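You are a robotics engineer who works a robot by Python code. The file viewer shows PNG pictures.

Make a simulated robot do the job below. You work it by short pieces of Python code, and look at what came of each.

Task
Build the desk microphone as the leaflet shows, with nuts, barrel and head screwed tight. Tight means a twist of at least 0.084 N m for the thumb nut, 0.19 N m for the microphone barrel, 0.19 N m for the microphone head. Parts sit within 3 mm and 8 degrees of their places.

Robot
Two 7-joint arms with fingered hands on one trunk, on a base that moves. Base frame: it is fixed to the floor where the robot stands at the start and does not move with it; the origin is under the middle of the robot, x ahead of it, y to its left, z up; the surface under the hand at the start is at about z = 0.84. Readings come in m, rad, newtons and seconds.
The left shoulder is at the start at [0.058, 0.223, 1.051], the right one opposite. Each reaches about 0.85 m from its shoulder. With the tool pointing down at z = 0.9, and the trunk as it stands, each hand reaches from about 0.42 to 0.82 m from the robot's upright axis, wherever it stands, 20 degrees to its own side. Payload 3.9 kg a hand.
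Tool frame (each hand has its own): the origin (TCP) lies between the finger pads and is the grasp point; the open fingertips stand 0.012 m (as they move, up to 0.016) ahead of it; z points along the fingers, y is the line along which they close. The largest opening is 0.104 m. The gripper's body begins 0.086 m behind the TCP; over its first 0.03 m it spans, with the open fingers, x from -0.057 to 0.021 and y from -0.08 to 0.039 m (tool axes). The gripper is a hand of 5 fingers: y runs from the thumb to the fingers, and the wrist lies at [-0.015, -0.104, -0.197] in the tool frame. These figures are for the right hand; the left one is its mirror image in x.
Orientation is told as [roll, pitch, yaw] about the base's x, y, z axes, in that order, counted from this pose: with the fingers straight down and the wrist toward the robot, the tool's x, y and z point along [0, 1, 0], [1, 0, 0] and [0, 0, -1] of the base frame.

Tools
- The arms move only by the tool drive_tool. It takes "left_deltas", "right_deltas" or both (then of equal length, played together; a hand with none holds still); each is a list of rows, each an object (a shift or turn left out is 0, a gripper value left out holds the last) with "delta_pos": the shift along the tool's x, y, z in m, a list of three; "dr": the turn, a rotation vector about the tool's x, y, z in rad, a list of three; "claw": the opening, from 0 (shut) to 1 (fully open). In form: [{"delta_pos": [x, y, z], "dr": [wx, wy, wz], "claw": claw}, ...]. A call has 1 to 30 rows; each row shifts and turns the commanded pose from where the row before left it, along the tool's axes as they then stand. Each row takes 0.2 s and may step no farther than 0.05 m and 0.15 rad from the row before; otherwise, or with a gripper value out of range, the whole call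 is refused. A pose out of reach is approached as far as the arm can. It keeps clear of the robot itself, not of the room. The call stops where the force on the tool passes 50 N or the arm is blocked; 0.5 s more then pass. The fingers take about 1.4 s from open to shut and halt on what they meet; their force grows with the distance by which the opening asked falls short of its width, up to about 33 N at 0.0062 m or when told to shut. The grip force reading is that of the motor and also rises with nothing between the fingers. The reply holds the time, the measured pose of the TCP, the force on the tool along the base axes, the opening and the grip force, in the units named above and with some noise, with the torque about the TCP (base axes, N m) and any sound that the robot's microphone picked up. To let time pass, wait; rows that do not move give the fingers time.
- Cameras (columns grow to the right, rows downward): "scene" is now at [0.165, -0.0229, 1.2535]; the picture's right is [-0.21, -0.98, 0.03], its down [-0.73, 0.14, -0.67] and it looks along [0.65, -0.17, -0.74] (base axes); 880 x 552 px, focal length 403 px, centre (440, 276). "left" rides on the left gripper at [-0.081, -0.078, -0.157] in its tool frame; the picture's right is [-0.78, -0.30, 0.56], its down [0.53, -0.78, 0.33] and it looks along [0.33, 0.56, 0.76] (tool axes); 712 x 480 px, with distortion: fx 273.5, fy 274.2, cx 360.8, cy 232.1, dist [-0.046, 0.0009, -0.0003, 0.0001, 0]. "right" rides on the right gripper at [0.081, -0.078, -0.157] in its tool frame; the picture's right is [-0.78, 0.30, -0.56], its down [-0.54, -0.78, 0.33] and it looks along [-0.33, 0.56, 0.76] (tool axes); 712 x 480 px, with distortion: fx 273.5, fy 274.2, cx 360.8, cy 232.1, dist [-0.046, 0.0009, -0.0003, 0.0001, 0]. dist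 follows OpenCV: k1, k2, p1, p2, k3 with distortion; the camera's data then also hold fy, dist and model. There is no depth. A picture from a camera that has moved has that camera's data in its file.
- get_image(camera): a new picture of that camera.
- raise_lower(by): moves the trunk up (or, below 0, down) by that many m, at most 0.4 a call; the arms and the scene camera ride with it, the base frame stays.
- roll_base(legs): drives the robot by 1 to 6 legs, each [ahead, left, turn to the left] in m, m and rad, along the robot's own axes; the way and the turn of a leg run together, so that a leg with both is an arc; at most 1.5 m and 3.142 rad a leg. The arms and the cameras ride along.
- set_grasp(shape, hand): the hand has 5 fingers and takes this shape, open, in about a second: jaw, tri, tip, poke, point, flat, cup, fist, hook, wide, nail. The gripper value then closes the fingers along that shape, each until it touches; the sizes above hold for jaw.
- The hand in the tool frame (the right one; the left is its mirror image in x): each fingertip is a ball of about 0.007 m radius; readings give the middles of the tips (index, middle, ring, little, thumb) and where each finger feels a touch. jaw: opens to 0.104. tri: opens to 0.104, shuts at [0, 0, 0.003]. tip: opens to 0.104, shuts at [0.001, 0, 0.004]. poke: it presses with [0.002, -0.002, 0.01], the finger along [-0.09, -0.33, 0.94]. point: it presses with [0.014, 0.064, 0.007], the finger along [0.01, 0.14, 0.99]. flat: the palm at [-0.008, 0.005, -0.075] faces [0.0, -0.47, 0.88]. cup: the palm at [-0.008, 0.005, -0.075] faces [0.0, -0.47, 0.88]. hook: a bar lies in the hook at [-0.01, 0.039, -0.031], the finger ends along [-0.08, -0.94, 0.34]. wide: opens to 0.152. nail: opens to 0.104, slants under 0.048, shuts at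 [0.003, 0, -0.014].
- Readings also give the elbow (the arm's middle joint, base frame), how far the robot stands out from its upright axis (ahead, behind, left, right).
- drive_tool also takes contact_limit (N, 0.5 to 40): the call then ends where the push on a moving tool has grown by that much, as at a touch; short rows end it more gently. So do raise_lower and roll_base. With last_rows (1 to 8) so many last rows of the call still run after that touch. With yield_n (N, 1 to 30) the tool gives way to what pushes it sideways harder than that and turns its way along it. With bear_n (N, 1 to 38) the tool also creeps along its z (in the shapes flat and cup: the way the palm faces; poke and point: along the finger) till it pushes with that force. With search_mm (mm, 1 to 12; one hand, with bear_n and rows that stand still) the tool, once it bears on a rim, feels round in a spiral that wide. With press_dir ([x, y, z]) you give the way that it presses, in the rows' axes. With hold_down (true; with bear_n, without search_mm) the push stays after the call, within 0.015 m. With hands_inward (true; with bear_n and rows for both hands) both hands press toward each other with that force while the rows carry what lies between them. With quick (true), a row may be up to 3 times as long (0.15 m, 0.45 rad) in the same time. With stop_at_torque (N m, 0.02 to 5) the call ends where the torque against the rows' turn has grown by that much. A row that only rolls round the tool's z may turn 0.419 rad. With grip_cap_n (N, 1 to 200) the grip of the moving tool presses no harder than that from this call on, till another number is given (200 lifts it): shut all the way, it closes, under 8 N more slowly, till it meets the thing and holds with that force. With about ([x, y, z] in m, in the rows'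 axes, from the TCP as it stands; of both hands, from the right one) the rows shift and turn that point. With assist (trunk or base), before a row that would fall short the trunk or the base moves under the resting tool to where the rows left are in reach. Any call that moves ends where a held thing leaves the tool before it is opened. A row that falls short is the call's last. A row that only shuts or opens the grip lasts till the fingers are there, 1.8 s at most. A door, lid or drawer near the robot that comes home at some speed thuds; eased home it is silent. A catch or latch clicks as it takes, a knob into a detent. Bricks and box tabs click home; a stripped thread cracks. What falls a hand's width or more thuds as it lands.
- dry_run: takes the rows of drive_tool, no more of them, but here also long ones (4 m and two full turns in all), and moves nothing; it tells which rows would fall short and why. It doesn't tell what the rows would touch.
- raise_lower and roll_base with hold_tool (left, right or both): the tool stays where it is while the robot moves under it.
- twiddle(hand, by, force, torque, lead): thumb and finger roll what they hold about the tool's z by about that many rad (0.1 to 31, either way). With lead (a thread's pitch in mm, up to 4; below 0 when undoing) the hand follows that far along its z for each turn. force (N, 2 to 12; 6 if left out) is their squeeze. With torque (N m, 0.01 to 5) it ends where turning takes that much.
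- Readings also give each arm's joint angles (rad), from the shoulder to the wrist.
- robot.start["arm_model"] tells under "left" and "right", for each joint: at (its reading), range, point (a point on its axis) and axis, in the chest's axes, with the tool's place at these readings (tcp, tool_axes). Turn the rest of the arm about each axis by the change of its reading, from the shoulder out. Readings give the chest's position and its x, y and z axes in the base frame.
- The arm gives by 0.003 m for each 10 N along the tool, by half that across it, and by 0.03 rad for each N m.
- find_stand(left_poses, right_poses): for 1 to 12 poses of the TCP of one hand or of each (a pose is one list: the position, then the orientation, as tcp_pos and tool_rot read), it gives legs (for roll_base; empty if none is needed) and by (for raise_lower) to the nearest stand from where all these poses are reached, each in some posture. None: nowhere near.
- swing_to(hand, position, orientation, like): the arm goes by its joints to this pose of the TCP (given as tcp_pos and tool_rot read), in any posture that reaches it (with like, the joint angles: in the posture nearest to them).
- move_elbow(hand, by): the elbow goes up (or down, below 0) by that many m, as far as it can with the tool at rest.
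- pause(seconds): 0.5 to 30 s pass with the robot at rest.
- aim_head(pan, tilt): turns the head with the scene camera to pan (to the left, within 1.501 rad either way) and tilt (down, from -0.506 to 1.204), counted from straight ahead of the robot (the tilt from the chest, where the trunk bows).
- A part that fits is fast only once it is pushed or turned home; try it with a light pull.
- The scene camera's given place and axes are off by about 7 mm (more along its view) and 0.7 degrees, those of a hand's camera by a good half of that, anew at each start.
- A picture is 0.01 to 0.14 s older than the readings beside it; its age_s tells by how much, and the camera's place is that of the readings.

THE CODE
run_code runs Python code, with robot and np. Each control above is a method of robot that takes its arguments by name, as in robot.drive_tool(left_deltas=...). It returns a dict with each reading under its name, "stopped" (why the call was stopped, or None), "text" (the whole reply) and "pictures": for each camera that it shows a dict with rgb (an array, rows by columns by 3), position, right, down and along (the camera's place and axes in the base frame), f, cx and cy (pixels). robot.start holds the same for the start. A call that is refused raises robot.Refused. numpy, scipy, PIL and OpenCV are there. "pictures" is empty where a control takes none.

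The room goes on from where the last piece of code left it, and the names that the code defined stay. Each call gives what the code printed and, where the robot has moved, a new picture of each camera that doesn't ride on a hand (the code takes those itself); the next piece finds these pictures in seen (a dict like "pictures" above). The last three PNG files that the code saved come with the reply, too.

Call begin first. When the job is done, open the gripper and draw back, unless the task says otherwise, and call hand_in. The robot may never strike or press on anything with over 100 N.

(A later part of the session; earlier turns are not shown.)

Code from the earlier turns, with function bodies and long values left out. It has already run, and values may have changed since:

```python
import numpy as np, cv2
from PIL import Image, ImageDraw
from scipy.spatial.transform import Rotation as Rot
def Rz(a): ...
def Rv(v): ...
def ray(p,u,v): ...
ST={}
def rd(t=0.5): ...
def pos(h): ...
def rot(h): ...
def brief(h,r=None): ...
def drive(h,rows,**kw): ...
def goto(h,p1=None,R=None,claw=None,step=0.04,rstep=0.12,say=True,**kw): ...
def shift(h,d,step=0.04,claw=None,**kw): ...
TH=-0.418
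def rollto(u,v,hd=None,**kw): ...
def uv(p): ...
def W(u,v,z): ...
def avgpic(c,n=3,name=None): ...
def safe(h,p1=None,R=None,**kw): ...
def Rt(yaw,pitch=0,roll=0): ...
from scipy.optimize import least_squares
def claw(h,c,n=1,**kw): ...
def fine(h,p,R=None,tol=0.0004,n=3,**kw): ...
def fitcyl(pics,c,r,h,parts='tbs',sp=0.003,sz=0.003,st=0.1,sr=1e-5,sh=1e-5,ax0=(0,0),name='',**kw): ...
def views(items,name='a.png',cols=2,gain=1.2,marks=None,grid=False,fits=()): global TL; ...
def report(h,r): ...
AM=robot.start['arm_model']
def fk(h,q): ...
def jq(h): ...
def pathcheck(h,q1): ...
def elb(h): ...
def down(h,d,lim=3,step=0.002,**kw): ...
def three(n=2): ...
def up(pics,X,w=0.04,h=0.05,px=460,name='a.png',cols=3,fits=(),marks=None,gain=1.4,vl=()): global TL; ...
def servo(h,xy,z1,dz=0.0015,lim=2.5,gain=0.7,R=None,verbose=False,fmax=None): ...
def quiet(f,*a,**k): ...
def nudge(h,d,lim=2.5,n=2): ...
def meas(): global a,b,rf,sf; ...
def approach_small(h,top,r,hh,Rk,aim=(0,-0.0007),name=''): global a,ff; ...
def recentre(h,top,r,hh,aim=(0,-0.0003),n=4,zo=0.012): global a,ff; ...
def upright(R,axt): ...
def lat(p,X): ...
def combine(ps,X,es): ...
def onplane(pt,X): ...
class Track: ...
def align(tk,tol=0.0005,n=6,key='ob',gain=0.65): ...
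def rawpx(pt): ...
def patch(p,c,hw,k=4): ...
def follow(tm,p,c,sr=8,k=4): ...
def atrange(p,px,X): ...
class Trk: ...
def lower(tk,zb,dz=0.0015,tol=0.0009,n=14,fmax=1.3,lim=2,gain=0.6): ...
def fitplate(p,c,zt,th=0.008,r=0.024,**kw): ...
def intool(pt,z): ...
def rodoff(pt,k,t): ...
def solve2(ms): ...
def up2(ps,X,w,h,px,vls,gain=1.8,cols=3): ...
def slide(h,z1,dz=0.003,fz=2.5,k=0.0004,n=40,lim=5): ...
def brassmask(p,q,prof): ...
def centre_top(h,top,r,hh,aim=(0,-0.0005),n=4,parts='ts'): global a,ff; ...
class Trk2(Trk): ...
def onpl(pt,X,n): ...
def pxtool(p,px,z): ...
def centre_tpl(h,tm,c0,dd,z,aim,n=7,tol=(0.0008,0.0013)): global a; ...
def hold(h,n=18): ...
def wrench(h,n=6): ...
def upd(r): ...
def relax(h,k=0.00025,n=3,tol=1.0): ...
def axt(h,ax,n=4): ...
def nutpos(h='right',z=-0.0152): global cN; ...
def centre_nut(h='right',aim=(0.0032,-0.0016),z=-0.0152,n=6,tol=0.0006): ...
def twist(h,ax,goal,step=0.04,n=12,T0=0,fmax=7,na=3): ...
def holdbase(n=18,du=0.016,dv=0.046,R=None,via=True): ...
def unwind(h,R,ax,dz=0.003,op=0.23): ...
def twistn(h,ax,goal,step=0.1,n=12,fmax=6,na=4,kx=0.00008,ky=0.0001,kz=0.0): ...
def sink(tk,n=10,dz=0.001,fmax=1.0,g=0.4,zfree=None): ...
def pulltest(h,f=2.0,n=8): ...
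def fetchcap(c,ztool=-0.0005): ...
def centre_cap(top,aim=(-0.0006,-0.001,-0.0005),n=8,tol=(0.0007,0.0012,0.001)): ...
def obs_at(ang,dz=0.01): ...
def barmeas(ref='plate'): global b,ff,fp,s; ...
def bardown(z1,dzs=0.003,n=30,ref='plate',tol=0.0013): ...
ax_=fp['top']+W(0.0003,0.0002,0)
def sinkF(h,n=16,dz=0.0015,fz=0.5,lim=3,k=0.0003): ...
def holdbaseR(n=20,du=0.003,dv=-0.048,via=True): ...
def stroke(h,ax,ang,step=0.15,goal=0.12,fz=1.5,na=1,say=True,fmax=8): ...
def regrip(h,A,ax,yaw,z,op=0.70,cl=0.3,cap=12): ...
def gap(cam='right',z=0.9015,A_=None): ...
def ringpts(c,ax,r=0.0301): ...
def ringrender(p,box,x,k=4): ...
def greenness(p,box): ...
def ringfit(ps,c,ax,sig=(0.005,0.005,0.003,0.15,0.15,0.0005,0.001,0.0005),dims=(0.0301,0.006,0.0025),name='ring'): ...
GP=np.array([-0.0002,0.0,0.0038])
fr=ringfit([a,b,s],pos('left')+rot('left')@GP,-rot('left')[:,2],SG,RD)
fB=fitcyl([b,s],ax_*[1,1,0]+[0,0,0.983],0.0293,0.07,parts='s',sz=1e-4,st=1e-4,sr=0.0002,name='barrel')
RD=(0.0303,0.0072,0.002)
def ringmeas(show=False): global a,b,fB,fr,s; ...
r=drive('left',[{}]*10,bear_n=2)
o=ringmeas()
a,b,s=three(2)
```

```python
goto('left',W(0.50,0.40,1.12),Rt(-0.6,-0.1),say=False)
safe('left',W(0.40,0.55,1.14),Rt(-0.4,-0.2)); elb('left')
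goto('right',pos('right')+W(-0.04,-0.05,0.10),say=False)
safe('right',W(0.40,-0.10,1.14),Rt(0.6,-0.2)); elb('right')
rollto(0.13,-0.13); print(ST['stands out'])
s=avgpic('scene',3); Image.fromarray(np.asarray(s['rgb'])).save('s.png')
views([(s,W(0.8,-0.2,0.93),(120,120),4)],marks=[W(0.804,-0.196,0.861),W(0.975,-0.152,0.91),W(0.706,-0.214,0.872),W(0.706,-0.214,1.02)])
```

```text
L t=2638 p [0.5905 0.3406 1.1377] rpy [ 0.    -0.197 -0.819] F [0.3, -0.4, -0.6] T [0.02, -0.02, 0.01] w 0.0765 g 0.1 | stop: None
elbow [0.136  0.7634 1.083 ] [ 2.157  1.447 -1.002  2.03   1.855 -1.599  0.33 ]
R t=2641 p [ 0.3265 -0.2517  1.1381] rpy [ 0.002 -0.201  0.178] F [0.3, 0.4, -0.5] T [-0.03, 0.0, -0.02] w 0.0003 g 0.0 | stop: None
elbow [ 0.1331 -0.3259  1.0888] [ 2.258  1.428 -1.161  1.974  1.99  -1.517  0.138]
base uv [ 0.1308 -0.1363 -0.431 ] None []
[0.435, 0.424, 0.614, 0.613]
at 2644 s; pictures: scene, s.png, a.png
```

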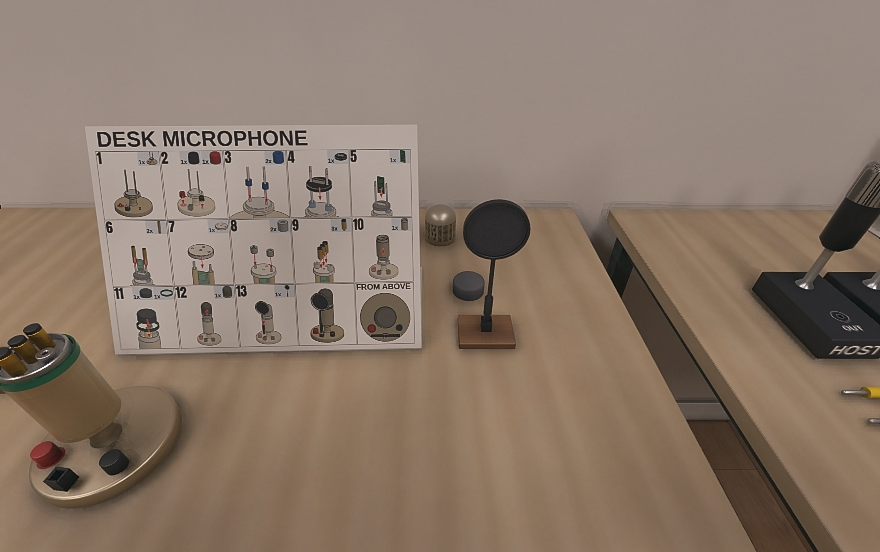

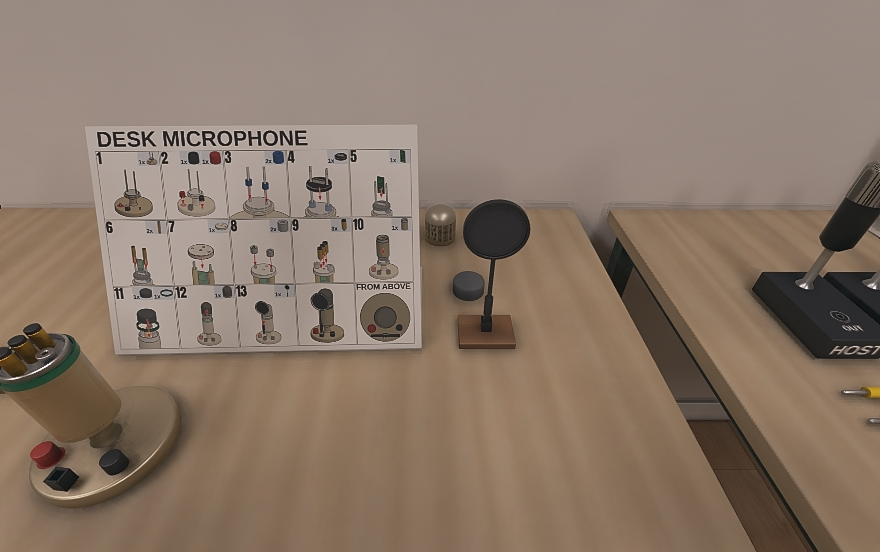

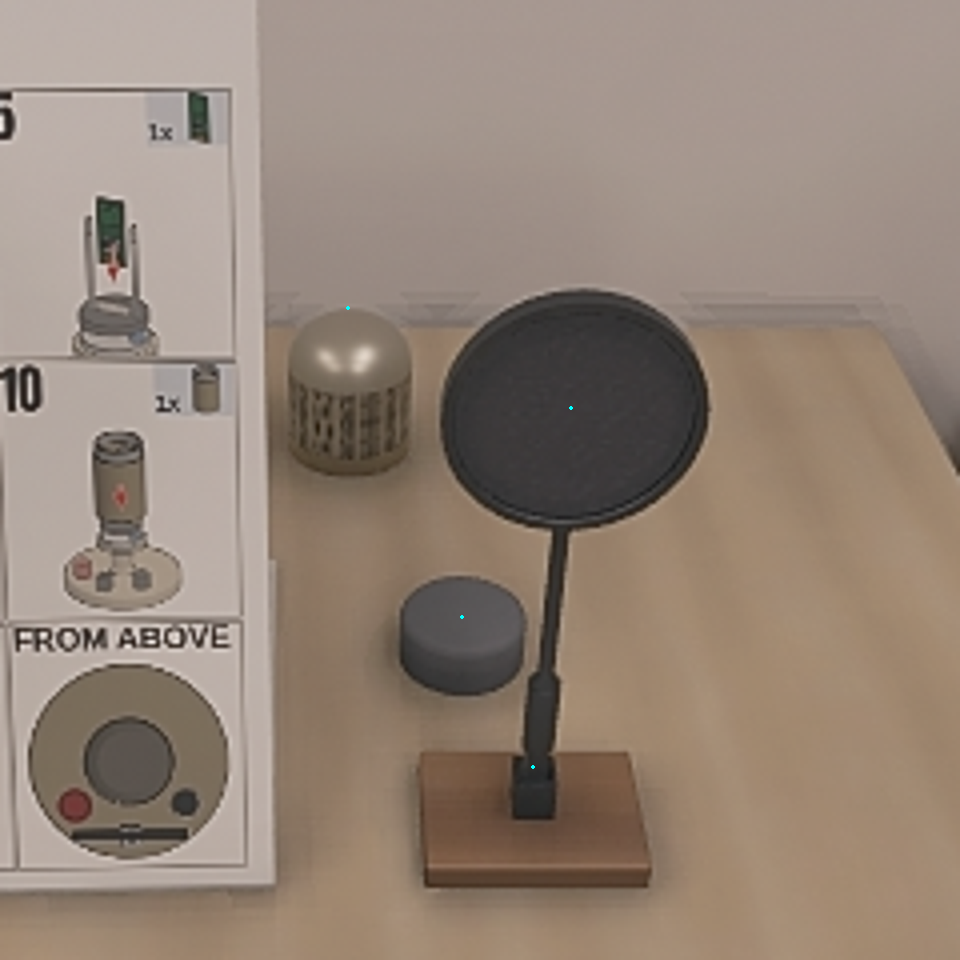

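```python
ffo=fitcyl([s],W(0.804,-0.196,0.861),0.024,0.0205,parts='tbs',sz=1e-4,st=1e-4,sr=0.002,sp=0.01,name='foam',rng=(4,3,2,1.5))
fhd=fitcyl([s],W(0.975,-0.152,0.88),0.029,0.0395,parts='bs',sz=1e-4,st=1e-4,sr=0.002,sp=0.01,name='head',rng=(4,3,2,1.5))
for nm,px in dict(lt=(416.5,125),lb=(421.5,347),basefar=(422,267)).items():
    o,d=ray(s,*px); 
    print(nm,[uv(o+d*(z-o[2])/d[2]).round(3) for z in ((1.09,1.07) if nm=='lt' else (0.845,))])
print(AM['right']['range']); print([uv(p).round(3) for p in fk('right',jq('right'))[2]], uv(np.array(ST['right_elbow'])), uv(np.array(ST['chest position'])))
print(np.round(AM['right']['point'],3))
```

```text
foam top [ 0.8048 -0.1968  0.861 ] bot [ 0.8048 -0.1968  0.8405] lean(u,v) deg [-0.  0.] r 0.0258 h 0.0205 {'n': [86], 'inl': 80, 'med': 0.11}
head top [ 0.965  -0.1531  0.88  ] bot [ 0.965  -0.1531  0.8405] lean(u,v) deg [ 0. -0.] r 0.0293 h 0.0395 {'n': [67], 'inl': 64, 'med': 0.14}
lt [array([ 0.867, -0.118,  1.09 ]), array([ 0.929, -0.115,  1.07 ])]
lb [array([ 0.677, -0.123,  0.845])]
basefar [array([ 0.863, -0.12 ,  0.845])]
[[-1.15192, 2.96706], [-0.40143, 2.56563], [-2.56563, 2.56563], [0.03491, 2.51327], [-2.86234, 2.86234], [-2.00713, 2.00713], [-3.00197, 3.00197]]
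[array([ 0.185, -0.292,  1.051]), array([ 0.185, -0.361,  1.051]), array([ 0.196, -0.459,  1.058]), array([ 0.233, -0.684,  1.091]), array([ 0.288, -0.652,  1.167]), array([ 0.391, -0.549,  1.311]), array([ 0.425, -0.526,  1.275])] [ 0.2342 -0.6859  1.0888] [ 0.1492 -0.1404  1.0567]
[[ 0.038 -0.151  0.001]
 [ 0.038 -0.221  0.001]
 [ 0.028 -0.311  0.039]
 [ 0.019 -0.518  0.138]
 [ 0.102 -0.5    0.188]
 [ 0.274 -0.425  0.273]
 [ 0.314 -0.425  0.235]]
at 2644 s; pictures: none, as the robot has not moved
```

```python
def fk2(h,q,c,Rc):
    m=AM[h]; Rr=np.eye(3); t=np.zeros(3); pts=[]
    for i in range(7):
        p=np.array(m['point'][i]); a_=np.array(m['axis'][i]); a_=a_/np.linalg.norm(a_)
        pts.append(Rr@p+t); Ri=Rv(a_*(q[i]-m['at'][i])); t=Rr@(p-Ri@p)+t; Rr=Rr@Ri
    return c+Rc@(Rr@np.array(m['tcp'])+t), Rc@Rr@np.array(m['tool_axes']).T, np.array([c+Rc@p for p in pts])
def chest_at(u,v,dz=0):
    pit=np.radians(10.0-95*dz); c=W(u+0.021-0.55*dz,v,1.0535+dz); return c,Rz(TH)@Rv([0,pit,0])
def ik2(h,p,R,q0,c,Rc,ez=None):
    rg_=np.array(AM[h]['range']); mid=rg_.mean(1); hw=(rg_[:,1]-rg_[:,0])/2
    def f(q):
        a_,b_,P=fk2(h,q,c,Rc); return np.r_[a_-p,0.2*Rot.from_matrix(b_.T@R).as_rotvec(),0.002*((q-mid)/hw)**3,0 if ez is None else 0.03*(P[3][2]-ez)]
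    so=least_squares(f,np.clip(q0,rg_[:,0]+0.04,rg_[:,1]-0.04),bounds=(rg_[:,0]+0.03,rg_[:,1]-0.03),max_nfev=40)
    return so.x,float(np.linalg.norm(so.fun[:6]))
def seg(a_,b_,r0,r1,n=6): return [(a_+(b_-a_)*t,r0+(r1-r0)*t) for t in np.linspace(0,1,n)]
def handspheres(h,p,R,op=0.07):
    m=np.array([1 if h=='right' else -1,1,1]); T_=lambda *x:p+R@(np.array(x)*m); o=op/2+0.007
    S={'cam':[(T_(0.081,-0.078,-0.157),0.022),(T_(0.090,-0.092,-0.175),0.026)]+seg(T_(0.081,-0.09,-0.175),T_(0.0,-0.09,-0.17),0.012,0.012),
       'palm':[(T_(x,y,z),0.024) for x in (0.0,-0.02,-0.035) for y,z in((0.018,-0.09),(-0.01,-0.11),(-0.035,-0.125))]+[(T_(0,-0.035,-0.085),0.025)]+seg(T_(-0.015,-0.05,-0.135),T_(-0.015,-0.104,-0.197),0.035,0.04,4),
       'fing':sum([seg(T_(x,0.03,-0.08),T_(x,o+0.012,-0.04),0.011,0.01,3)+seg(T_(x,o+0.012,-0.04),T_(x,o,0.004),0.01,0.008,4) for x in (0.009,-0.009)],[])+seg(T_(0,-0.04,-0.07),T_(0,-o-0.006,-0.02),0.014,0.011,3)+[(T_(0,-o,0.003),0.008)]+[(T_(x,y,-0.045),0.012) for x in(-0.028,-0.043) for y in (0,0.025)]}
    return S
def armspheres(P,wr): return {'wrist':[(P[5],0.052),(P[6],0.045),(wr,0.045)],'fore':seg(P[3],P[5],0.062,0.045,10),'upper':seg(P[1],P[3],0.065,0.065,8)}
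def obsdist(X,filt=True):
    x=uv(X); d={}
    if filt:
        r_=np.hypot(x[1]+0.2145,x[2]-1.02); d['filter']=min(np.hypot(x[0]-0.706,max(0,r_-0.046))-0.004,np.linalg.norm([x[0]-0.706,x[1]+0.214,x[2]-np.clip(x[2],0.84,0.98)])-0.006)
    a_=np.array([0.675,0.845]); b_=np.array([0.867,1.09]); t=np.clip((x[[0,2]]-a_)@(b_-a_)/((b_-a_)@(b_-a_)),0,1)
    d['leaf']=np.hypot(np.linalg.norm(x[[0,2]]-a_-t*(b_-a_)),max(0,-0.122-x[1],x[1]-0.296))-0.003
    d['wall']=1.08-x[0]
    return d
def clear(h,q,c,Rc,op=0.07,filt=True):
    p,R,P=fk2(h,q,c,Rc); S=handspheres(h,p,R,op); S.update(armspheres(P,p+R@(np.array([-0.015 if h=='right' else 0.015,-0.104,-0.197]))))
    out={}
    for k,L in S.items():
        for X,r_ in L:
            for o,dd in obsdist(X,filt).items(): out[k+'-'+o]=min(out.get(k+'-'+o,9),dd-r_)
            if k!='fing': out[k+'-table']=min(out.get(k+'-table',9),X[2]-0.8405-r_)
    return sorted([(round(float(v),3),k) for k,v in out.items()])[:3]
print('check',np.round(chest_at(0.1308,-0.1363)[0],3),ST['chest position'])
q0=np.array([1.717,0.794,-1.382,1.443,2.201,-0.974,-0.806]); fo=W(0.8048,-0.1968,0.856)
for v in (-0.13,-0.03):
  for yaw in (1.4,1.7,2.0,2.3):
    c,Rc_=chest_at(0.195,v,0); q,e=ik2('right',fo,Rt(yaw,0),q0,c,Rc_)
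    print(v,yaw,'err %.4f'%e,q.round(2),uv(fk2('right',q,c,Rc_)[2][3]).round(2),clear('right',q,c,Rc_))
```

```text
check [ 0.083 -0.186  1.054] [0.0794, -0.1889, 1.0567]
-0.13 1.4 err 0.0000 [ 1.55  0.43 -1.19  1.15  1.72 -1.29 -0.75] [ 0.56 -0.47  1.  ] [(-0.02, 'cam-filter'), (0.038, 'fore-filter'), (0.044, 'palm-leaf')]
-0.13 1.7 err 0.0000 [ 1.6   0.33 -1.22  0.93  1.86 -1.46 -1.13] [ 0.57 -0.44  1.01] [(0.012, 'cam-filter'), (0.04, 'fore-filter'), (0.041, 'palm-leaf')]
-0.13 2.0 err 0.0000 [ 1.67  0.18 -1.27  0.63  1.95 -1.65 -1.51] [ 0.58 -0.39  1.03] [(0.024, 'fore-filter'), (0.041, 'palm-leaf'), (0.042, 'fing-leaf')]
-0.13 2.3 err 0.0041 [ 1.74 -0.07 -1.3   0.15  1.88 -1.89 -1.99] [ 0.58 -0.31  1.05] [(-0.022, 'fore-filter'), (0.035, 'palm-leaf'), (0.041, 'fing-leaf')]
-0.03 1.4 err 0.0000 [ 1.54  0.61 -1.16  1.15  1.81 -1.36 -0.92] [ 0.53 -0.42  1.  ] [(-0.02, 'cam-filter'), (0.026, 'fore-filter'), (0.044, 'palm-leaf')]
-0.03 1.7 err 0.0000 [ 1.61  0.51 -1.23  0.93  1.94 -1.53 -1.28] [ 0.55 -0.39  1.02] [(0.012, 'cam-filter'), (0.024, 'fore-filter'), (0.041, 'palm-leaf')]
-0.03 2.0 err 0.0000 [ 1.68  0.37 -1.33  0.66  2.01 -1.73 -1.64] [ 0.57 -0.35  1.03] [(0.005, 'fore-filter'), (0.041, 'palm-leaf'), (0.042, 'fing-leaf')]
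-0.03 2.3 err 0.0006 [ 1.72  0.12 -1.28  0.21  1.83 -1.97 -2.09] [ 0.58 -0.27  1.05] [(-0.04, 'fore-filter'), (0.036, 'palm-leaf'), (0.042, 'fing-leaf')]
at 2644 s; pictures: none, as the robot has not moved
```

```python
import time
def chest_at(u,v,dz=0,hd=0):
    pit=np.radians(10.0-95*dz); c=W(u,v,1.0535+dz)+Rz(TH+hd)@np.array([0.021-0.55*dz,0,0]); return c,Rz(TH+hd)@Rv([0,pit,0])
def Rroll(yaw,roll,pitch=0): return Rt(yaw,pitch)@Rv([0,roll,0])
t0=time.time(); res=[]
for dz,hd in ((0,0),(-0.07,0),(0,0.3),(-0.07,0.3)):
    c,Rc_=chest_at(0.195,-0.13,dz,hd)
    for roll in (0,0.4,-0.4):
        q=q0.copy()
        for yaw in (1.2,1.5,1.8,2.1):
            R=Rroll(yaw,roll); q,e=ik2('right',fo,R,q,c,Rc_)
            if e<0.002: cl=clear('right',q,c,Rc_); res.append((cl[0][0],dz,hd,yaw,roll,q.round(2),cl))
for r_ in sorted(res,key=lambda x:-x[0])[:10]: print(r_[1:])
print(time.time()-t0, uv(Rroll(1.57,0.4)[:,2]))
```

```text
(-0.07, 0.3, 1.8, 0.4, array([ 1.87,  0.72, -1.37,  1.03,  2.23, -1.77, -0.92]), [(0.057, 'fing-leaf'), (0.057, 'palm-leaf'), (0.061, 'palm-table')])
(-0.07, 0, 1.5, 0.4, array([ 1.84,  0.27, -1.24,  0.75,  2.07, -1.69, -0.78]), [(0.055, 'cam-filter'), (0.056, 'fore-filter'), (0.061, 'palm-table')])
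(0, 0.3, 1.5, 0.4, array([ 1.53,  0.73, -1.18,  1.  ,  2.04, -1.58, -0.79]), [(0.055, 'cam-filter'), (0.061, 'palm-table'), (0.067, 'fing-leaf')])
(-0.07, 0.3, 1.5, 0.4, array([ 1.77,  0.85, -1.21,  1.23,  2.13, -1.6 , -0.61]), [(0.054, 'upper-table'), (0.055, 'cam-filter'), (0.057, 'fore-table')])
(0, 0.3, 2.1, 0, array([ 1.62,  0.74, -1.31,  1.12,  2.05, -1.59, -1.4 ]), [(0.041, 'fing-leaf'), (0.041, 'palm-leaf'), (0.052, 'fore-filter')])
(-0.07, 0.3, 2.1, 0, array([ 1.87,  0.85, -1.33,  1.31,  2.14, -1.63, -1.25]), [(0.041, 'fing-leaf'), (0.041, 'palm-leaf'), (0.056, 'cam-filter')])
(-0.07, 0, 2.1, 0, array([ 1.9 ,  0.28, -1.34,  0.87,  2.1 , -1.71, -1.41]), [(0.04, 'fore-filter'), (0.041, 'fing-leaf'), (0.041, 'palm-leaf')])
(0, 0.3, 1.8, 0.4, array([ 1.63,  0.57, -1.34,  0.74,  2.12, -1.78, -1.11]), [(0.037, 'fore-filter'), (0.057, 'fing-leaf'), (0.057, 'palm-leaf')])
(-0.07, 0.3, 2.1, 0.4, array([ 1.95,  0.59, -1.54,  0.85,  2.3 , -1.94, -1.22]), [(0.034, 'fore-filter'), (0.046, 'fing-leaf'), (0.047, 'palm-leaf')])
(0, 0, 2.1, -0.4, array([ 1.5 ,  0.45, -1.12,  1.15,  1.85, -1.37, -1.61]), [(0.031, 'palm-filter'), (0.038, 'fing-filter'), (0.039, 'palm-leaf')])
5.898876428604126 [-0.3894  0.0003 -0.9211]
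at 2644 s; pictures: none, as the robot has not moved
```

```python
import inspect, time
from PIL import Image
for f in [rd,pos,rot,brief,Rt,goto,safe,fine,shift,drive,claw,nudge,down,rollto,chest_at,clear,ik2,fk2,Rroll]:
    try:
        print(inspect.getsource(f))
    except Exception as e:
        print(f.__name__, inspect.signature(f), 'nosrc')
p=robot.get_image(camera='scene')
Image.fromarray(p['pictures']['scene']['rgb']).save('s.png')
print(p['text'])
```

```text
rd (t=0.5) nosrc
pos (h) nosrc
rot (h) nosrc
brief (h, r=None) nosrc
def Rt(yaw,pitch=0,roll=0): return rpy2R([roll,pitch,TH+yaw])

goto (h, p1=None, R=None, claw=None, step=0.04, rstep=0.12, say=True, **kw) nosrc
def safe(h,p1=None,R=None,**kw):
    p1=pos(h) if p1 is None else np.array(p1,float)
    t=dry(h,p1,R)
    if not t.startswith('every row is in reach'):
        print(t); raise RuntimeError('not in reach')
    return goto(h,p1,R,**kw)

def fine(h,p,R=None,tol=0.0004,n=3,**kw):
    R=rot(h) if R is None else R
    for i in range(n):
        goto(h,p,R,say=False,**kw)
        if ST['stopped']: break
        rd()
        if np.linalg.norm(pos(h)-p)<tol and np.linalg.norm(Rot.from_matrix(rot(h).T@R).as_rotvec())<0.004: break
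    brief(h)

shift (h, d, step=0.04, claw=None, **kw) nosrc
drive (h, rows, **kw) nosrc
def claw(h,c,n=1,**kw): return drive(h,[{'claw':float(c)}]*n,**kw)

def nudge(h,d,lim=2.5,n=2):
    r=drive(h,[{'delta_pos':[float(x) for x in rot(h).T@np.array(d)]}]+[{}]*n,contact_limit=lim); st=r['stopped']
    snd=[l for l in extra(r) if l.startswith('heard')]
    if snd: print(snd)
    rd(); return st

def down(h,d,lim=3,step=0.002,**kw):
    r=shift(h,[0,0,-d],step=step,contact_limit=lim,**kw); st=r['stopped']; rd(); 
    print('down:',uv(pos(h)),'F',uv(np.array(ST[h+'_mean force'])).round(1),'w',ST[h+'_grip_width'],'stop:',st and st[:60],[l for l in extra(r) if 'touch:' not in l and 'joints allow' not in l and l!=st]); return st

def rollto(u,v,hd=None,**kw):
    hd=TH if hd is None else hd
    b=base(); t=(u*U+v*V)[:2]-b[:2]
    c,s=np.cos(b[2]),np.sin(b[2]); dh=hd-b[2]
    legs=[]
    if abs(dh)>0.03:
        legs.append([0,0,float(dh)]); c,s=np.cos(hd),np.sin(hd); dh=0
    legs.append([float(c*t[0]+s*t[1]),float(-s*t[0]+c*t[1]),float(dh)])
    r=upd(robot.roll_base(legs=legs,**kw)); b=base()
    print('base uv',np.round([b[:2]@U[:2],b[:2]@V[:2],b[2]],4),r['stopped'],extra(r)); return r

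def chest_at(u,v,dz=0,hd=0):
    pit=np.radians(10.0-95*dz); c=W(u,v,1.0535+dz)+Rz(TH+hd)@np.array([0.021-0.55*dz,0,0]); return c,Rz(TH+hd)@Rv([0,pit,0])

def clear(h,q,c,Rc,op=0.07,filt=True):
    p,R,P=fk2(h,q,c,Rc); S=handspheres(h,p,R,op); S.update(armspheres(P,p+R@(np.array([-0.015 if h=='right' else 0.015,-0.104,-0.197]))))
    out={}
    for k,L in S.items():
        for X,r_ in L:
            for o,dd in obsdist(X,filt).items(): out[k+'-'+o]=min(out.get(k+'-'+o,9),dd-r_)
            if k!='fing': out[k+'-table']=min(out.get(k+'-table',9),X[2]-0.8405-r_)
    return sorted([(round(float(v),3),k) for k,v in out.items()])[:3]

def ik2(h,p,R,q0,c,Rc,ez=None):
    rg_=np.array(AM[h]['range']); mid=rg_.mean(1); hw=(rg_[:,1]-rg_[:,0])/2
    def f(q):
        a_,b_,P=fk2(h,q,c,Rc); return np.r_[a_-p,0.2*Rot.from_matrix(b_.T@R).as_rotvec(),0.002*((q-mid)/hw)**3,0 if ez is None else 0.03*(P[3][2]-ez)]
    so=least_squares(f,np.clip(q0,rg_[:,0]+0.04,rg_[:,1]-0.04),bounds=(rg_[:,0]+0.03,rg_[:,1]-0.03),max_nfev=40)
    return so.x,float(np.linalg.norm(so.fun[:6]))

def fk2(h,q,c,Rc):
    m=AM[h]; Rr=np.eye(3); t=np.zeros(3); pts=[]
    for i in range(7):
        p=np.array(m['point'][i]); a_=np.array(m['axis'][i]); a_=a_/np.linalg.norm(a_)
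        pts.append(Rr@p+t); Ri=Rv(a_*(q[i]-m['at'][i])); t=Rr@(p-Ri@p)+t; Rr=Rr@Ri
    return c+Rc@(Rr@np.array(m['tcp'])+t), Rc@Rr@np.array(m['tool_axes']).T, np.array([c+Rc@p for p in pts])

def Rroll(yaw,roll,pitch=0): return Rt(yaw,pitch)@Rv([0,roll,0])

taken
at 2644 s; pictures: s.png
```

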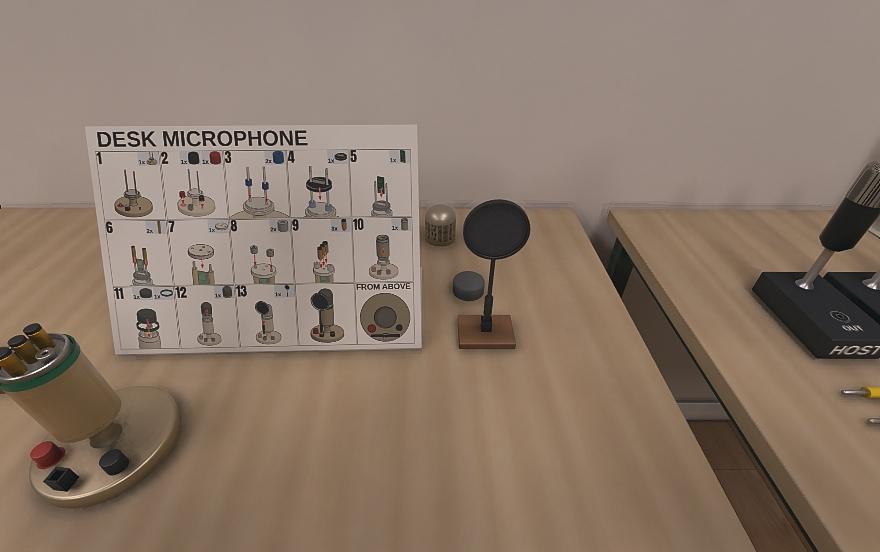

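```python
r=robot.pause(seconds=0.5); print(r['text'])
hd_=W(0.965,-0.153,0.872)
res=[]
t0=time.time()
for v in [-0.13,-0.05]:
  for dz in [0,-0.07]:
    c,Rc=chest_at(0.19,v,dz)
    for yaw in [1.2,1.5,1.8,2.1]:
      qq=q0.copy()
      for roll in [0.3,0.6,0.9,1.2]:
        for pit in [0]:
          q,e=ik2('right',hd_,Rroll(yaw,roll,pit),qq,c,Rc)
          if e<0.002:
              qq=q
              res.append((clear('right',q,c,Rc,0.09),v,dz,yaw,roll,q.round(2)))
res.sort(key=lambda x:-x[0][0][0])
for x in res[:14]: print(x)
print(time.time()-t0, AM['right']['range'])
```

```text
time: 2644.1
left_tcp_pos: [0.5371, -0.0307, 1.1375]
left_tool_rot: [-0.001, -0.198, -0.824]
left_contact_force: [-0.4, 0.2, -0.5]
left_mean force: [0.03, 0.0, 0.02]
left_ft_torque: [-0.01, 0.0, -0.03]
left_grip_width: 0.0765
left_finger_force: 0.0
left_shape: tri
left_fingertips: [[-0.0088, 0.0449, 0.0039], [0.0088, 0.0441, 0.0044], [0.0252, -0.0065, -0.056], [0.0362, -0.008, -0.0622], [0.0004, -0.0461, 0.0027]]
left_joint angles: [2.173, 1.447, -1.018, 2.028, 1.857, -1.597, 0.33]
left_elbow: [0.3886, 0.2729, 1.0846]
right_tcp_pos: [0.2728, -0.623, 1.1367]
right_tool_rot: [0.002, -0.202, 0.178]
right_contact_force: [0.7, 0.6, 0.6]
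right_mean force: [-0.1, -0.15, -0.13]
right_ft_torque: [0.02, 0.03, -0.02]
right_grip_width: 0.0003
right_finger_force: 0.0
right_shape: fist
right_fingertips: [[0.0058, -0.0045, -0.0576], [-0.0103, -0.0074, -0.057], [-0.0252, -0.0107, -0.0626], [-0.0371, -0.0095, -0.0677], [0.0201, 0.0175, -0.0204]]
right_joint angles: [2.257, 1.428, -1.162, 1.972, 1.99, -1.517, 0.134]
right_elbow: [-0.0644, -0.7219, 1.0888]
trunk travel left (down, up): [-0.175, 0.216]
robot x, y, heading: [0.0643, -0.1777, -0.431]
stands out: [0.435, 0.424, 0.614, 0.612]
chest position: [0.0795, -0.1885, 1.0567]
chest axes: [[0.8964, -0.4108, -0.1663], [0.4166, 0.9091, 0.0001], [0.1512, -0.0693, 0.9861]]
head pan, tilt: [-0.002, 0.497]
11.713263273239136 [[-1.15192, 2.96706], [-0.40143, 2.56563], [-2.56563, 2.56563], [0.03491, 2.51327], [-2.86234, 2.86234], [-2.00713, 2.00713], [-3.00197, 3.00197]]
at 2644 s; pictures: scene
```

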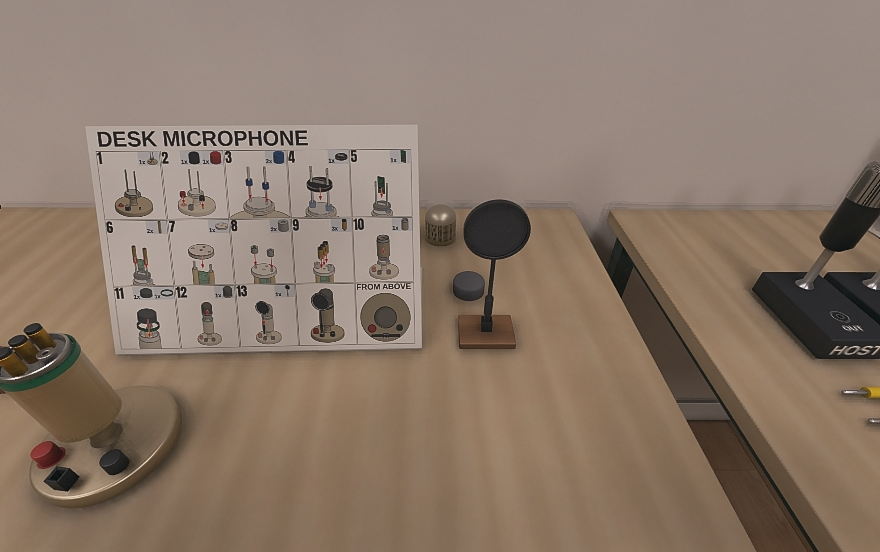

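```python
res=[]
t0=time.time()
for v,dz in [(-0.13,0),(-0.13,-0.07),(-0.13,-0.14)]:
    c,Rc=chest_at(0.195,v,dz)
    sh=fk2('right',q0,c,Rc)[2][1]
    print('shoulder',uv(sh))
    for yaw in [-1.5,-1.1,-0.7,-0.35,0,0.35,0.7,1.0,1.3,1.6]:
      qq=q0.copy()
      for roll in [-1.2,-0.8,-0.4,0,0.4,0.8,1.2]:
        for pit in [0.3,0,-0.3,-0.6]:
          R=Rroll(yaw,roll,pit); w=hd_+R@np.array([-0.015,-0.104,-0.197])
          if np.linalg.norm(w-sh)>0.64: continue
          if abs(R[2,1])>0.45: continue
          q,e=ik2('right',hd_,R,qq,c,Rc)
          if e<0.002:
              qq=q
              res.append((clear('right',q,c,Rc,0.09),clear('right',q,c,Rc,0.09,False)[0],v,dz,yaw,roll,pit,q.round(2)))
res.sort(key=lambda x:-x[0][0][0])
for x in res[:12]: print(x)
print()
res.sort(key=lambda x:-x[1][0])
for x in res[:8]: print(x)
print(time.time()-t0,len(res))
```

```text
shoulder [ 0.254  -0.3506  1.0478]
shoulder [ 0.2916 -0.3506  0.9734]
shoulder [ 0.3287 -0.3506  0.8992]
([(0.041, 'upper-table'), (0.044, 'fore-table'), (0.05, 'fing-wall')], (0.041, 'upper-table'), -0.13, -0.07, 0.7, 0.4, -0.3, array([ 1.73,  0.14, -0.79,  0.55,  1.6 , -1.12, -0.44]))
([(0.04, 'fore-filter'), (0.046, 'upper-table'), (0.049, 'fore-table')], (0.046, 'upper-table'), -0.13, -0.07, 1.0, 0, -0.3, array([ 1.75,  0.18, -0.93,  0.7 ,  1.55, -1.08, -0.66]))
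([(0.04, 'fore-filter'), (0.048, 'upper-table'), (0.051, 'fore-table')], (0.048, 'upper-table'), -0.13, -0.07, 1.6, -0.4, -0.3, array([ 1.76,  0.12, -0.8 ,  0.54,  1.67, -1.23, -1.44]))
([(0.038, 'palm-table'), (0.04, 'fore-filter'), (0.041, 'upper-table')], (0.038, 'palm-table'), -0.13, -0.07, -0.35, 0.8, 0.3, array([ 1.75,  0.31, -1.13,  1.02,  1.23, -1.07,  1.38]))
([(0.034, 'fore-filter'), (0.041, 'fing-wall'), (0.045, 'palm-table')], (0.041, 'fing-wall'), -0.13, 0, 0, 0.8, 0, array([ 1.48,  0.18, -0.93,  0.65,  1.42, -0.81,  0.46]))
([(0.034, 'fing-wall'), (0.038, 'palm-table'), (0.043, 'fore-filter')], (0.034, 'fing-wall'), -0.13, -0.07, 0, 0.8, 0.3, array([ 1.79,  0.16, -1.  ,  0.59,  1.51, -1.16,  0.69]))
([(0.033, 'fing-wall'), (0.039, 'fore-filter'), (0.044, 'palm-wall')], (0.033, 'fing-wall'), -0.13, -0.07, 0.35, 0.8, 0, array([ 1.78,  0.08, -0.71,  0.33,  1.56, -1.19, -0.02]))
([(0.029, 'upper-table'), (0.032, 'fore-table'), (0.049, 'palm-table')], (0.029, 'upper-table'), -0.13, 0, 0, 0.8, -0.3, array([ 1.34,  0.29, -0.95,  0.92,  1.31, -0.52,  0.45]))
([(0.029, 'upper-table'), (0.032, 'fore-table'), (0.033, 'cam-table')], (0.029, 'upper-table'), -0.13, 0, 1.6, -0.8, -0.3, array([ 1.34,  0.21, -0.77,  0.86,  1.55, -0.78, -1.62]))
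([(0.026, 'fore-filter'), (0.038, 'cam-leaf'), (0.049, 'fing-wall')], (0.038, 'cam-leaf'), -0.13, 0, 0.35, 0.4, -0.3, array([ 1.49,  0.19, -0.98,  0.72,  1.39, -0.76, -0.  ]))
([(0.024, 'upper-table'), (0.027, 'fore-table'), (0.028, 'fore-filter')], (0.024, 'upper-table'), -0.13, -0.07, 1.6, -0.8, 0, array([ 1.69,  0.31, -1.06,  1.12,  1.35, -0.93, -1.2 ]))
([(0.023, 'cam-leaf'), (0.032, 'fore-filter'), (0.038, 'upper-table')], (0.023, 'cam-leaf'), -0.13, -0.07, 0.7, 0, -0.3, array([ 1.74,  0.28, -1.08,  1.01,  1.28, -0.94, -0.07]))

([(0.016, 'fore-filter'), (0.05, 'cam-filter'), (0.071, 'palm-table')], (0.071, 'palm-table'), -0.13, 0, 1.3, -0.4, -0.3, array([ 1.51,  0.12, -0.89,  0.61,  1.53, -0.89, -1.21]))
([(-0.009, 'fore-filter'), (0.049, 'upper-filter'), (0.068, 'upper-table')], (0.068, 'upper-table'), -0.13, -0.07, 1.6, -0.4, 0, array([ 1.9 ,  0.01, -1.01,  0.39,  1.59, -1.28, -1.42]))
([(0.009, 'fore-filter'), (0.05, 'cam-filter'), (0.061, 'cam-table')], (0.061, 'cam-table'), -0.13, 0, 1.6, -0.8, 0, array([ 1.49,  0.2 , -1.04,  0.85,  1.41, -0.82, -1.45]))
([(0.04, 'fore-filter'), (0.048, 'upper-table'), (0.051, 'fore-table')], (0.048, 'upper-table'), -0.13, -0.07, 1.6, -0.4, -0.3, array([ 1.76,  0.12, -0.8 ,  0.54,  1.67, -1.23, -1.44]))
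([(0.002, 'fore-filter'), (0.048, 'cam-leaf'), (0.059, 'cam-filter')], (0.048, 'cam-leaf'), -0.13, -0.07, 1.3, -0.4, 0, array([ 1.86,  0.13, -1.15,  0.74,  1.45, -1.13, -0.89]))
([(-0.038, 'fore-filter'), (0.048, 'cam-leaf'), (0.058, 'cam-filter')], (0.048, 'cam-leaf'), -0.13, 0, 1.3, -0.4, 0, array([ 1.71, -0.11, -0.98,  0.18,  1.42, -1.02, -1.29]))
([(0.04, 'fore-filter'), (0.046, 'upper-table'), (0.049, 'fore-table')], (0.046, 'upper-table'), -0.13, -0.07, 1.0, 0, -0.3, array([ 1.75,  0.18, -0.93,  0.7 ,  1.55, -1.08, -0.66]))
([(0.041, 'upper-table'), (0.044, 'fore-table'), (0.05, 'fing-wall')], (0.041, 'upper-table'), -0.13, -0.07, 0.7, 0.4, -0.3, array([ 1.73,  0.14, -0.79,  0.55,  1.6 , -1.12, -0.44]))
27.68321990966797 284
at 2644 s; pictures: none, as the robot has not moved
```

```python
rd()
print(uv(pos('left')))
safe('left',W(0.42,0.15,1.13),Rt(-1.7,-0.2))
p=robot.get_image(camera='left')['pictures']['left']
print(uv(np.array(p['position'])),uv(np.array(p['along'])))
Image.fromarray(p['rgb']).save('l.png')
```

```text
[0.5048 0.1904 1.1371]
L t=2648 p [ 0.4448 -0.0353  1.1293] rpy [-0.002 -0.2   -2.118] F [-0.7, 0.4, -0.9] T [-0.01, 0.0, 0.03] w 0.0765 g 0.1 | stop: None
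[0.353  0.2671 1.2677] [ 0.2404 -0.7343 -0.6349]
at 2648 s; pictures: scene, l.png
```

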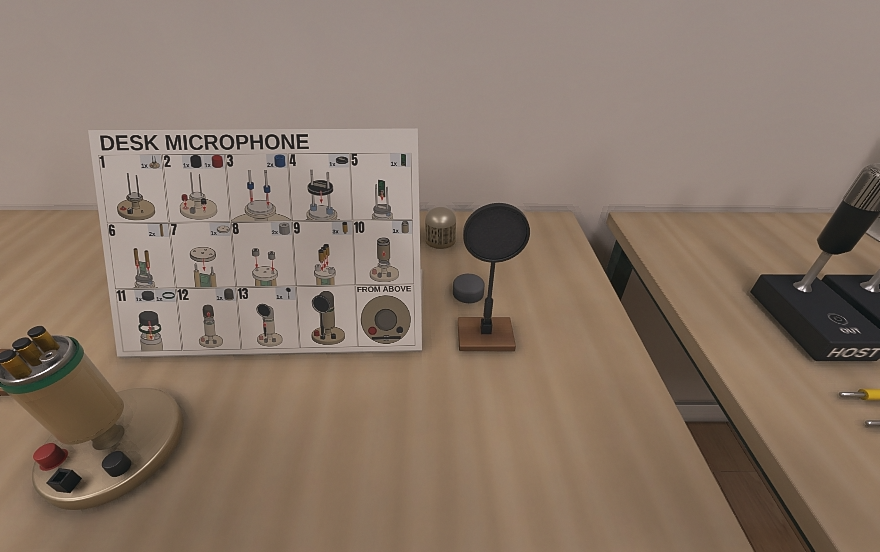

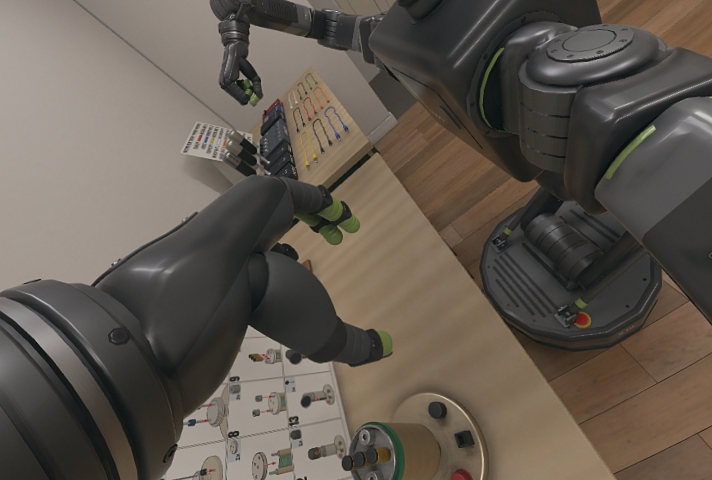

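```python
import cv2
def rayc(p,px):
    K=np.array([[p['f'],0,p['cx']],[0,p.get('fy',p['f']),p['cy']],[0,0,1]]); d=np.array(p.get('dist',[0,0,0,0,0]),float)
    xy=cv2.undistortPoints(np.array([[px]],float),K,d)[0,0]
    r_=np.array(p['right'])*xy[0]+np.array(p['down'])*xy[1]+np.array(p['along']); return np.array(p['position']),r_/np.linalg.norm(r_)
def atv(p,px,v):
    o,d=rayc(p,px); o=uv(o); d=uv(d); return o+d*(v-o[1])/d[1]
for px in [(372,45),(400,82),(440,122),(480,155),(520,182)]:
    print(px,atv(p,px,-0.05).round(3),atv(p,px,-0.136).round(3))
r=upd(robot.raise_lower(by=-0.07,hold_tool='both')); print(r['stopped'],uv(np.array(ST['chest position'])),uv(pos('left')),uv(pos('right')))
p=robot.get_image(camera='left')['pictures']['left']
Image.fromarray(p['rgb']).save('l.png')
```

```text
(372, 45) [ 0.292 -0.05   1.179] [ 0.275 -0.136  1.155]
(400, 82) [ 0.288 -0.05   1.129] [ 0.27  -0.136  1.091]
(440, 122) [ 0.272 -0.05   1.052] [ 0.25  -0.136  0.993]
(480, 155) [ 0.246 -0.05   0.96 ] [ 0.217 -0.136  0.877]
(520, 182) [ 0.206 -0.05   0.85 ] [ 0.166 -0.136  0.736]
None [ 0.1844 -0.1393  0.9797] [0.4203 0.1485 1.1298] [ 0.503  -0.4594  1.1381]
at 2650 s; pictures: scene, l.png
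```

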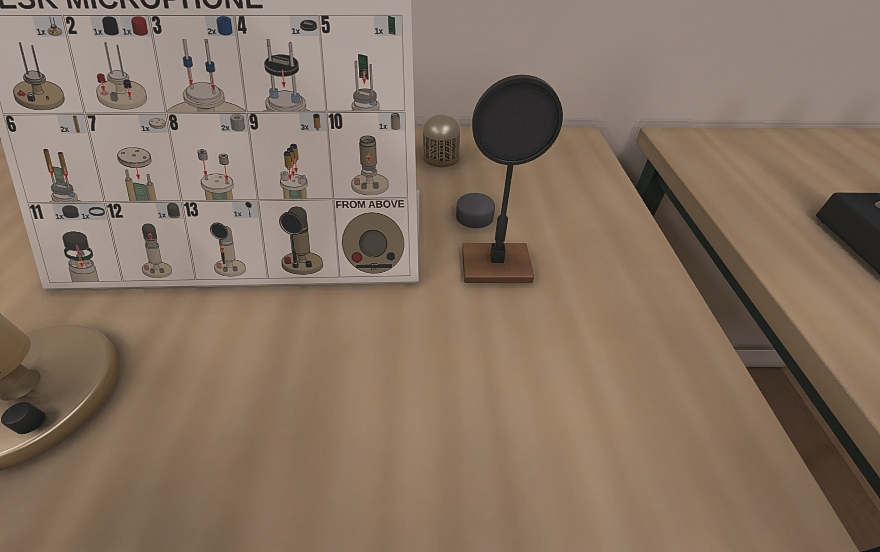

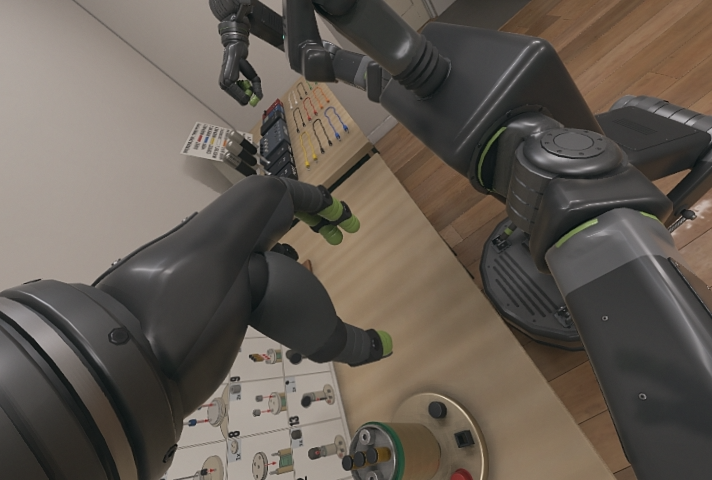

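```python
for px in [(385,100),(420,135),(470,185),(500,215)]:
    print(px,atv(p,px,-0.05).round(3),atv(p,px,-0.136).round(3))
print('elbows',uv(np.array(ST['left_elbow'])),uv(np.array(ST['right_elbow'])))
rollto(0.195,-0.13)
rd()
print(uv(np.array(ST['chest position'])),uv(pos('left')),uv(pos('right')))
def cR(): return np.array(ST['chest position']),np.array(ST['chest axes']).T
def simpath(h,wps,n=5,op=0.075,filt=True,q=None):
    c,Rc=cR(); q=np.array(jq(h)) if q is None else q; p0,R0,_=fk2(h,q,c,Rc)
    for (p1,R1) in wps:
        rv=Rot.from_matrix(R0.T@R1).as_rotvec(); worst=(9,'');em=0
        for s in np.linspace(0,1,n+1)[1:]:
            q,e=ik2(h,p0+(p1-p0)*s,R0@Rv(rv*s),q,c,Rc); cl=clear(h,q,c,Rc,op,filt); em=max(em,e)
            if cl[0][0]<worst[0]: worst=cl[0]
        print(uv(p1).round(3),'err',round(em,4),'worst',worst,'end',cl,'elbow',uv(fk2(h,q,c,Rc)[2][3]).round(3),q.round(2))
        p0,R0=p1,R1
    return q
simpath('right',[(W(0.62,-0.40,1.05),Rt(1.4)),(W(0.80,-0.36,0.93),Rt(2.0)),(W(0.82,-0.25,0.90),Rt(2.0)),(W(0.8048,-0.1968,0.89),Rt(2.0)),(W(0.8048,-0.1968,0.85),Rt(2.0))])
```

```text
(385, 100) [ 0.312 -0.05   1.126] [ 0.301 -0.136  1.087]
(420, 135) [ 0.302 -0.05   1.057] [ 0.288 -0.136  1.   ]
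(470, 185) [ 0.28  -0.05   0.922] [ 0.26  -0.136  0.829]
(500, 215) [ 0.26  -0.05   0.807] [ 0.235 -0.136  0.682]
elbows [0.3438 0.3815 1.0404] [ 0.3026 -0.6694  1.0466]
base uv [ 0.1946 -0.13   -0.425 ] None []
[ 0.249  -0.132   0.9801] [0.4811 0.1596 1.1311] [ 0.5703 -0.4464  1.138 ]
[ 0.62 -0.4   1.05] err 0.0 worst (0.065, 'upper-table') end [(0.065, 'upper-table'), (0.108, 'fing-filter'), (0.137, 'fore-table')] elbow [ 0.438 -0.635  1.04 ] [ 2.24  1.09 -1.14  1.65  2.28 -1.76 -0.5 ]
[ 0.8  -0.36  0.93] err 0.0 worst (0.048, 'fing-filter') end [(0.065, 'upper-table'), (0.075, 'fing-filter'), (0.092, 'palm-filter')] elbow [ 0.572 -0.499  1.038] [ 2.08  0.53 -1.45  0.76  2.22 -1.92 -1.53]
[ 0.82 -0.25  0.9 ] err 0.0 worst (0.063, 'fing-filter') end [(0.065, 'upper-table'), (0.067, 'fing-filter'), (0.072, 'fing-leaf')] elbow [ 0.601 -0.434  1.018] [ 1.99  0.31 -1.34  0.71  2.12 -1.81 -1.43]
[ 0.805 -0.197  0.89 ] err 0.0 worst (0.024, 'fing-leaf') end [(0.024, 'fing-leaf'), (0.03, 'palm-leaf'), (0.043, 'fore-filter')] elbow [ 0.604 -0.424  1.007] [ 1.96  0.28 -1.31  0.84  2.1  -1.71 -1.3 ]
[ 0.805 -0.197  0.85 ] err 0.0 worst (0.027, 'fing-leaf') end [(0.043, 'fing-leaf'), (0.043, 'fore-filter'), (0.043, 'palm-leaf')] elbow [ 0.604 -0.432  0.983] [ 1.88  0.3  -1.31  0.9   2.06 -1.66 -1.31]
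at 2652 s; pictures: scene
```

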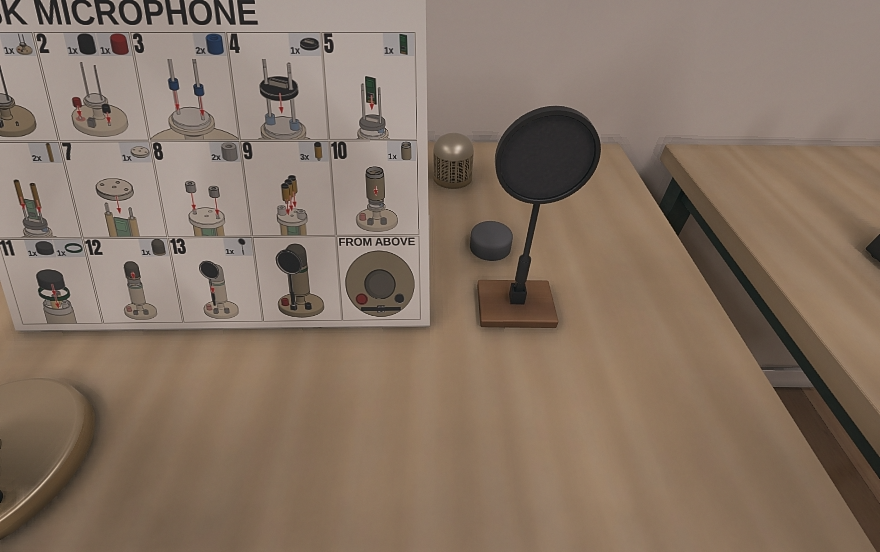

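```python
upd(robot.set_grasp(shape='tri',hand='right')); claw('right',0.68,grip_cap_n=6)
def chk(h='right',op=0.075,filt=True):
    rd(); c,Rc=cR(); print('  at',uv(pos(h)).round(4),'elb',uv(np.array(ST[h+'_elbow'])).round(3),clear(h,np.array(jq(h)),c,Rc,op,filt),'F',uv(np.array(ST[h+'_mean force'])).round(1))
safe('right',W(0.62,-0.41,1.05),Rt(1.4)); chk()
safe('right',W(0.72,-0.41,0.98),Rt(1.8)); chk()
safe('right',W(0.81,-0.37,0.93),Rt(2.0)); chk()
p=robot.get_image(camera='right')['pictures']['right']
Image.fromarray(p['rgb']).save('r.png')
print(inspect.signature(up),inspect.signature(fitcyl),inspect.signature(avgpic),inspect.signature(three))
```

```text
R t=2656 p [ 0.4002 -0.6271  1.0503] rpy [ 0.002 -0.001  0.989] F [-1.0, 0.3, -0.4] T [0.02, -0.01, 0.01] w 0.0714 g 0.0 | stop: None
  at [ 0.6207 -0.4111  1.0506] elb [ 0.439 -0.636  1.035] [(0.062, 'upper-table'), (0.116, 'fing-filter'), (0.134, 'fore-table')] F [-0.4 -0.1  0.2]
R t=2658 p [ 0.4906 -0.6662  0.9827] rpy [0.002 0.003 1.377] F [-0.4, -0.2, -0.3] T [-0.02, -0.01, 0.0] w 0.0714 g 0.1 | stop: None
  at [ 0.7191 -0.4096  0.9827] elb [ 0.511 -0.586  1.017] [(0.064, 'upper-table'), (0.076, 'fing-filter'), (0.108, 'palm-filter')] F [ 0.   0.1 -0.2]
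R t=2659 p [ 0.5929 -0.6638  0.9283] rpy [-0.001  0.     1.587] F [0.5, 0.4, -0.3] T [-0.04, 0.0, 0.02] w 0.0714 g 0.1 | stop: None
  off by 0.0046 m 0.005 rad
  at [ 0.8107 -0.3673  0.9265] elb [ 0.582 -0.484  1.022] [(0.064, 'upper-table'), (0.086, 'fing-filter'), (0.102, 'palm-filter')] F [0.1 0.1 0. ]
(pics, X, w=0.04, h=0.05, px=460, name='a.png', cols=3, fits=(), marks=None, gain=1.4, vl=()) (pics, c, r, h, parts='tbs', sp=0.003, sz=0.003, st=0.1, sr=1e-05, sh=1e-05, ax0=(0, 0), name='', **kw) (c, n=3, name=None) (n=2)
at 2660 s; pictures: scene, r.png
```

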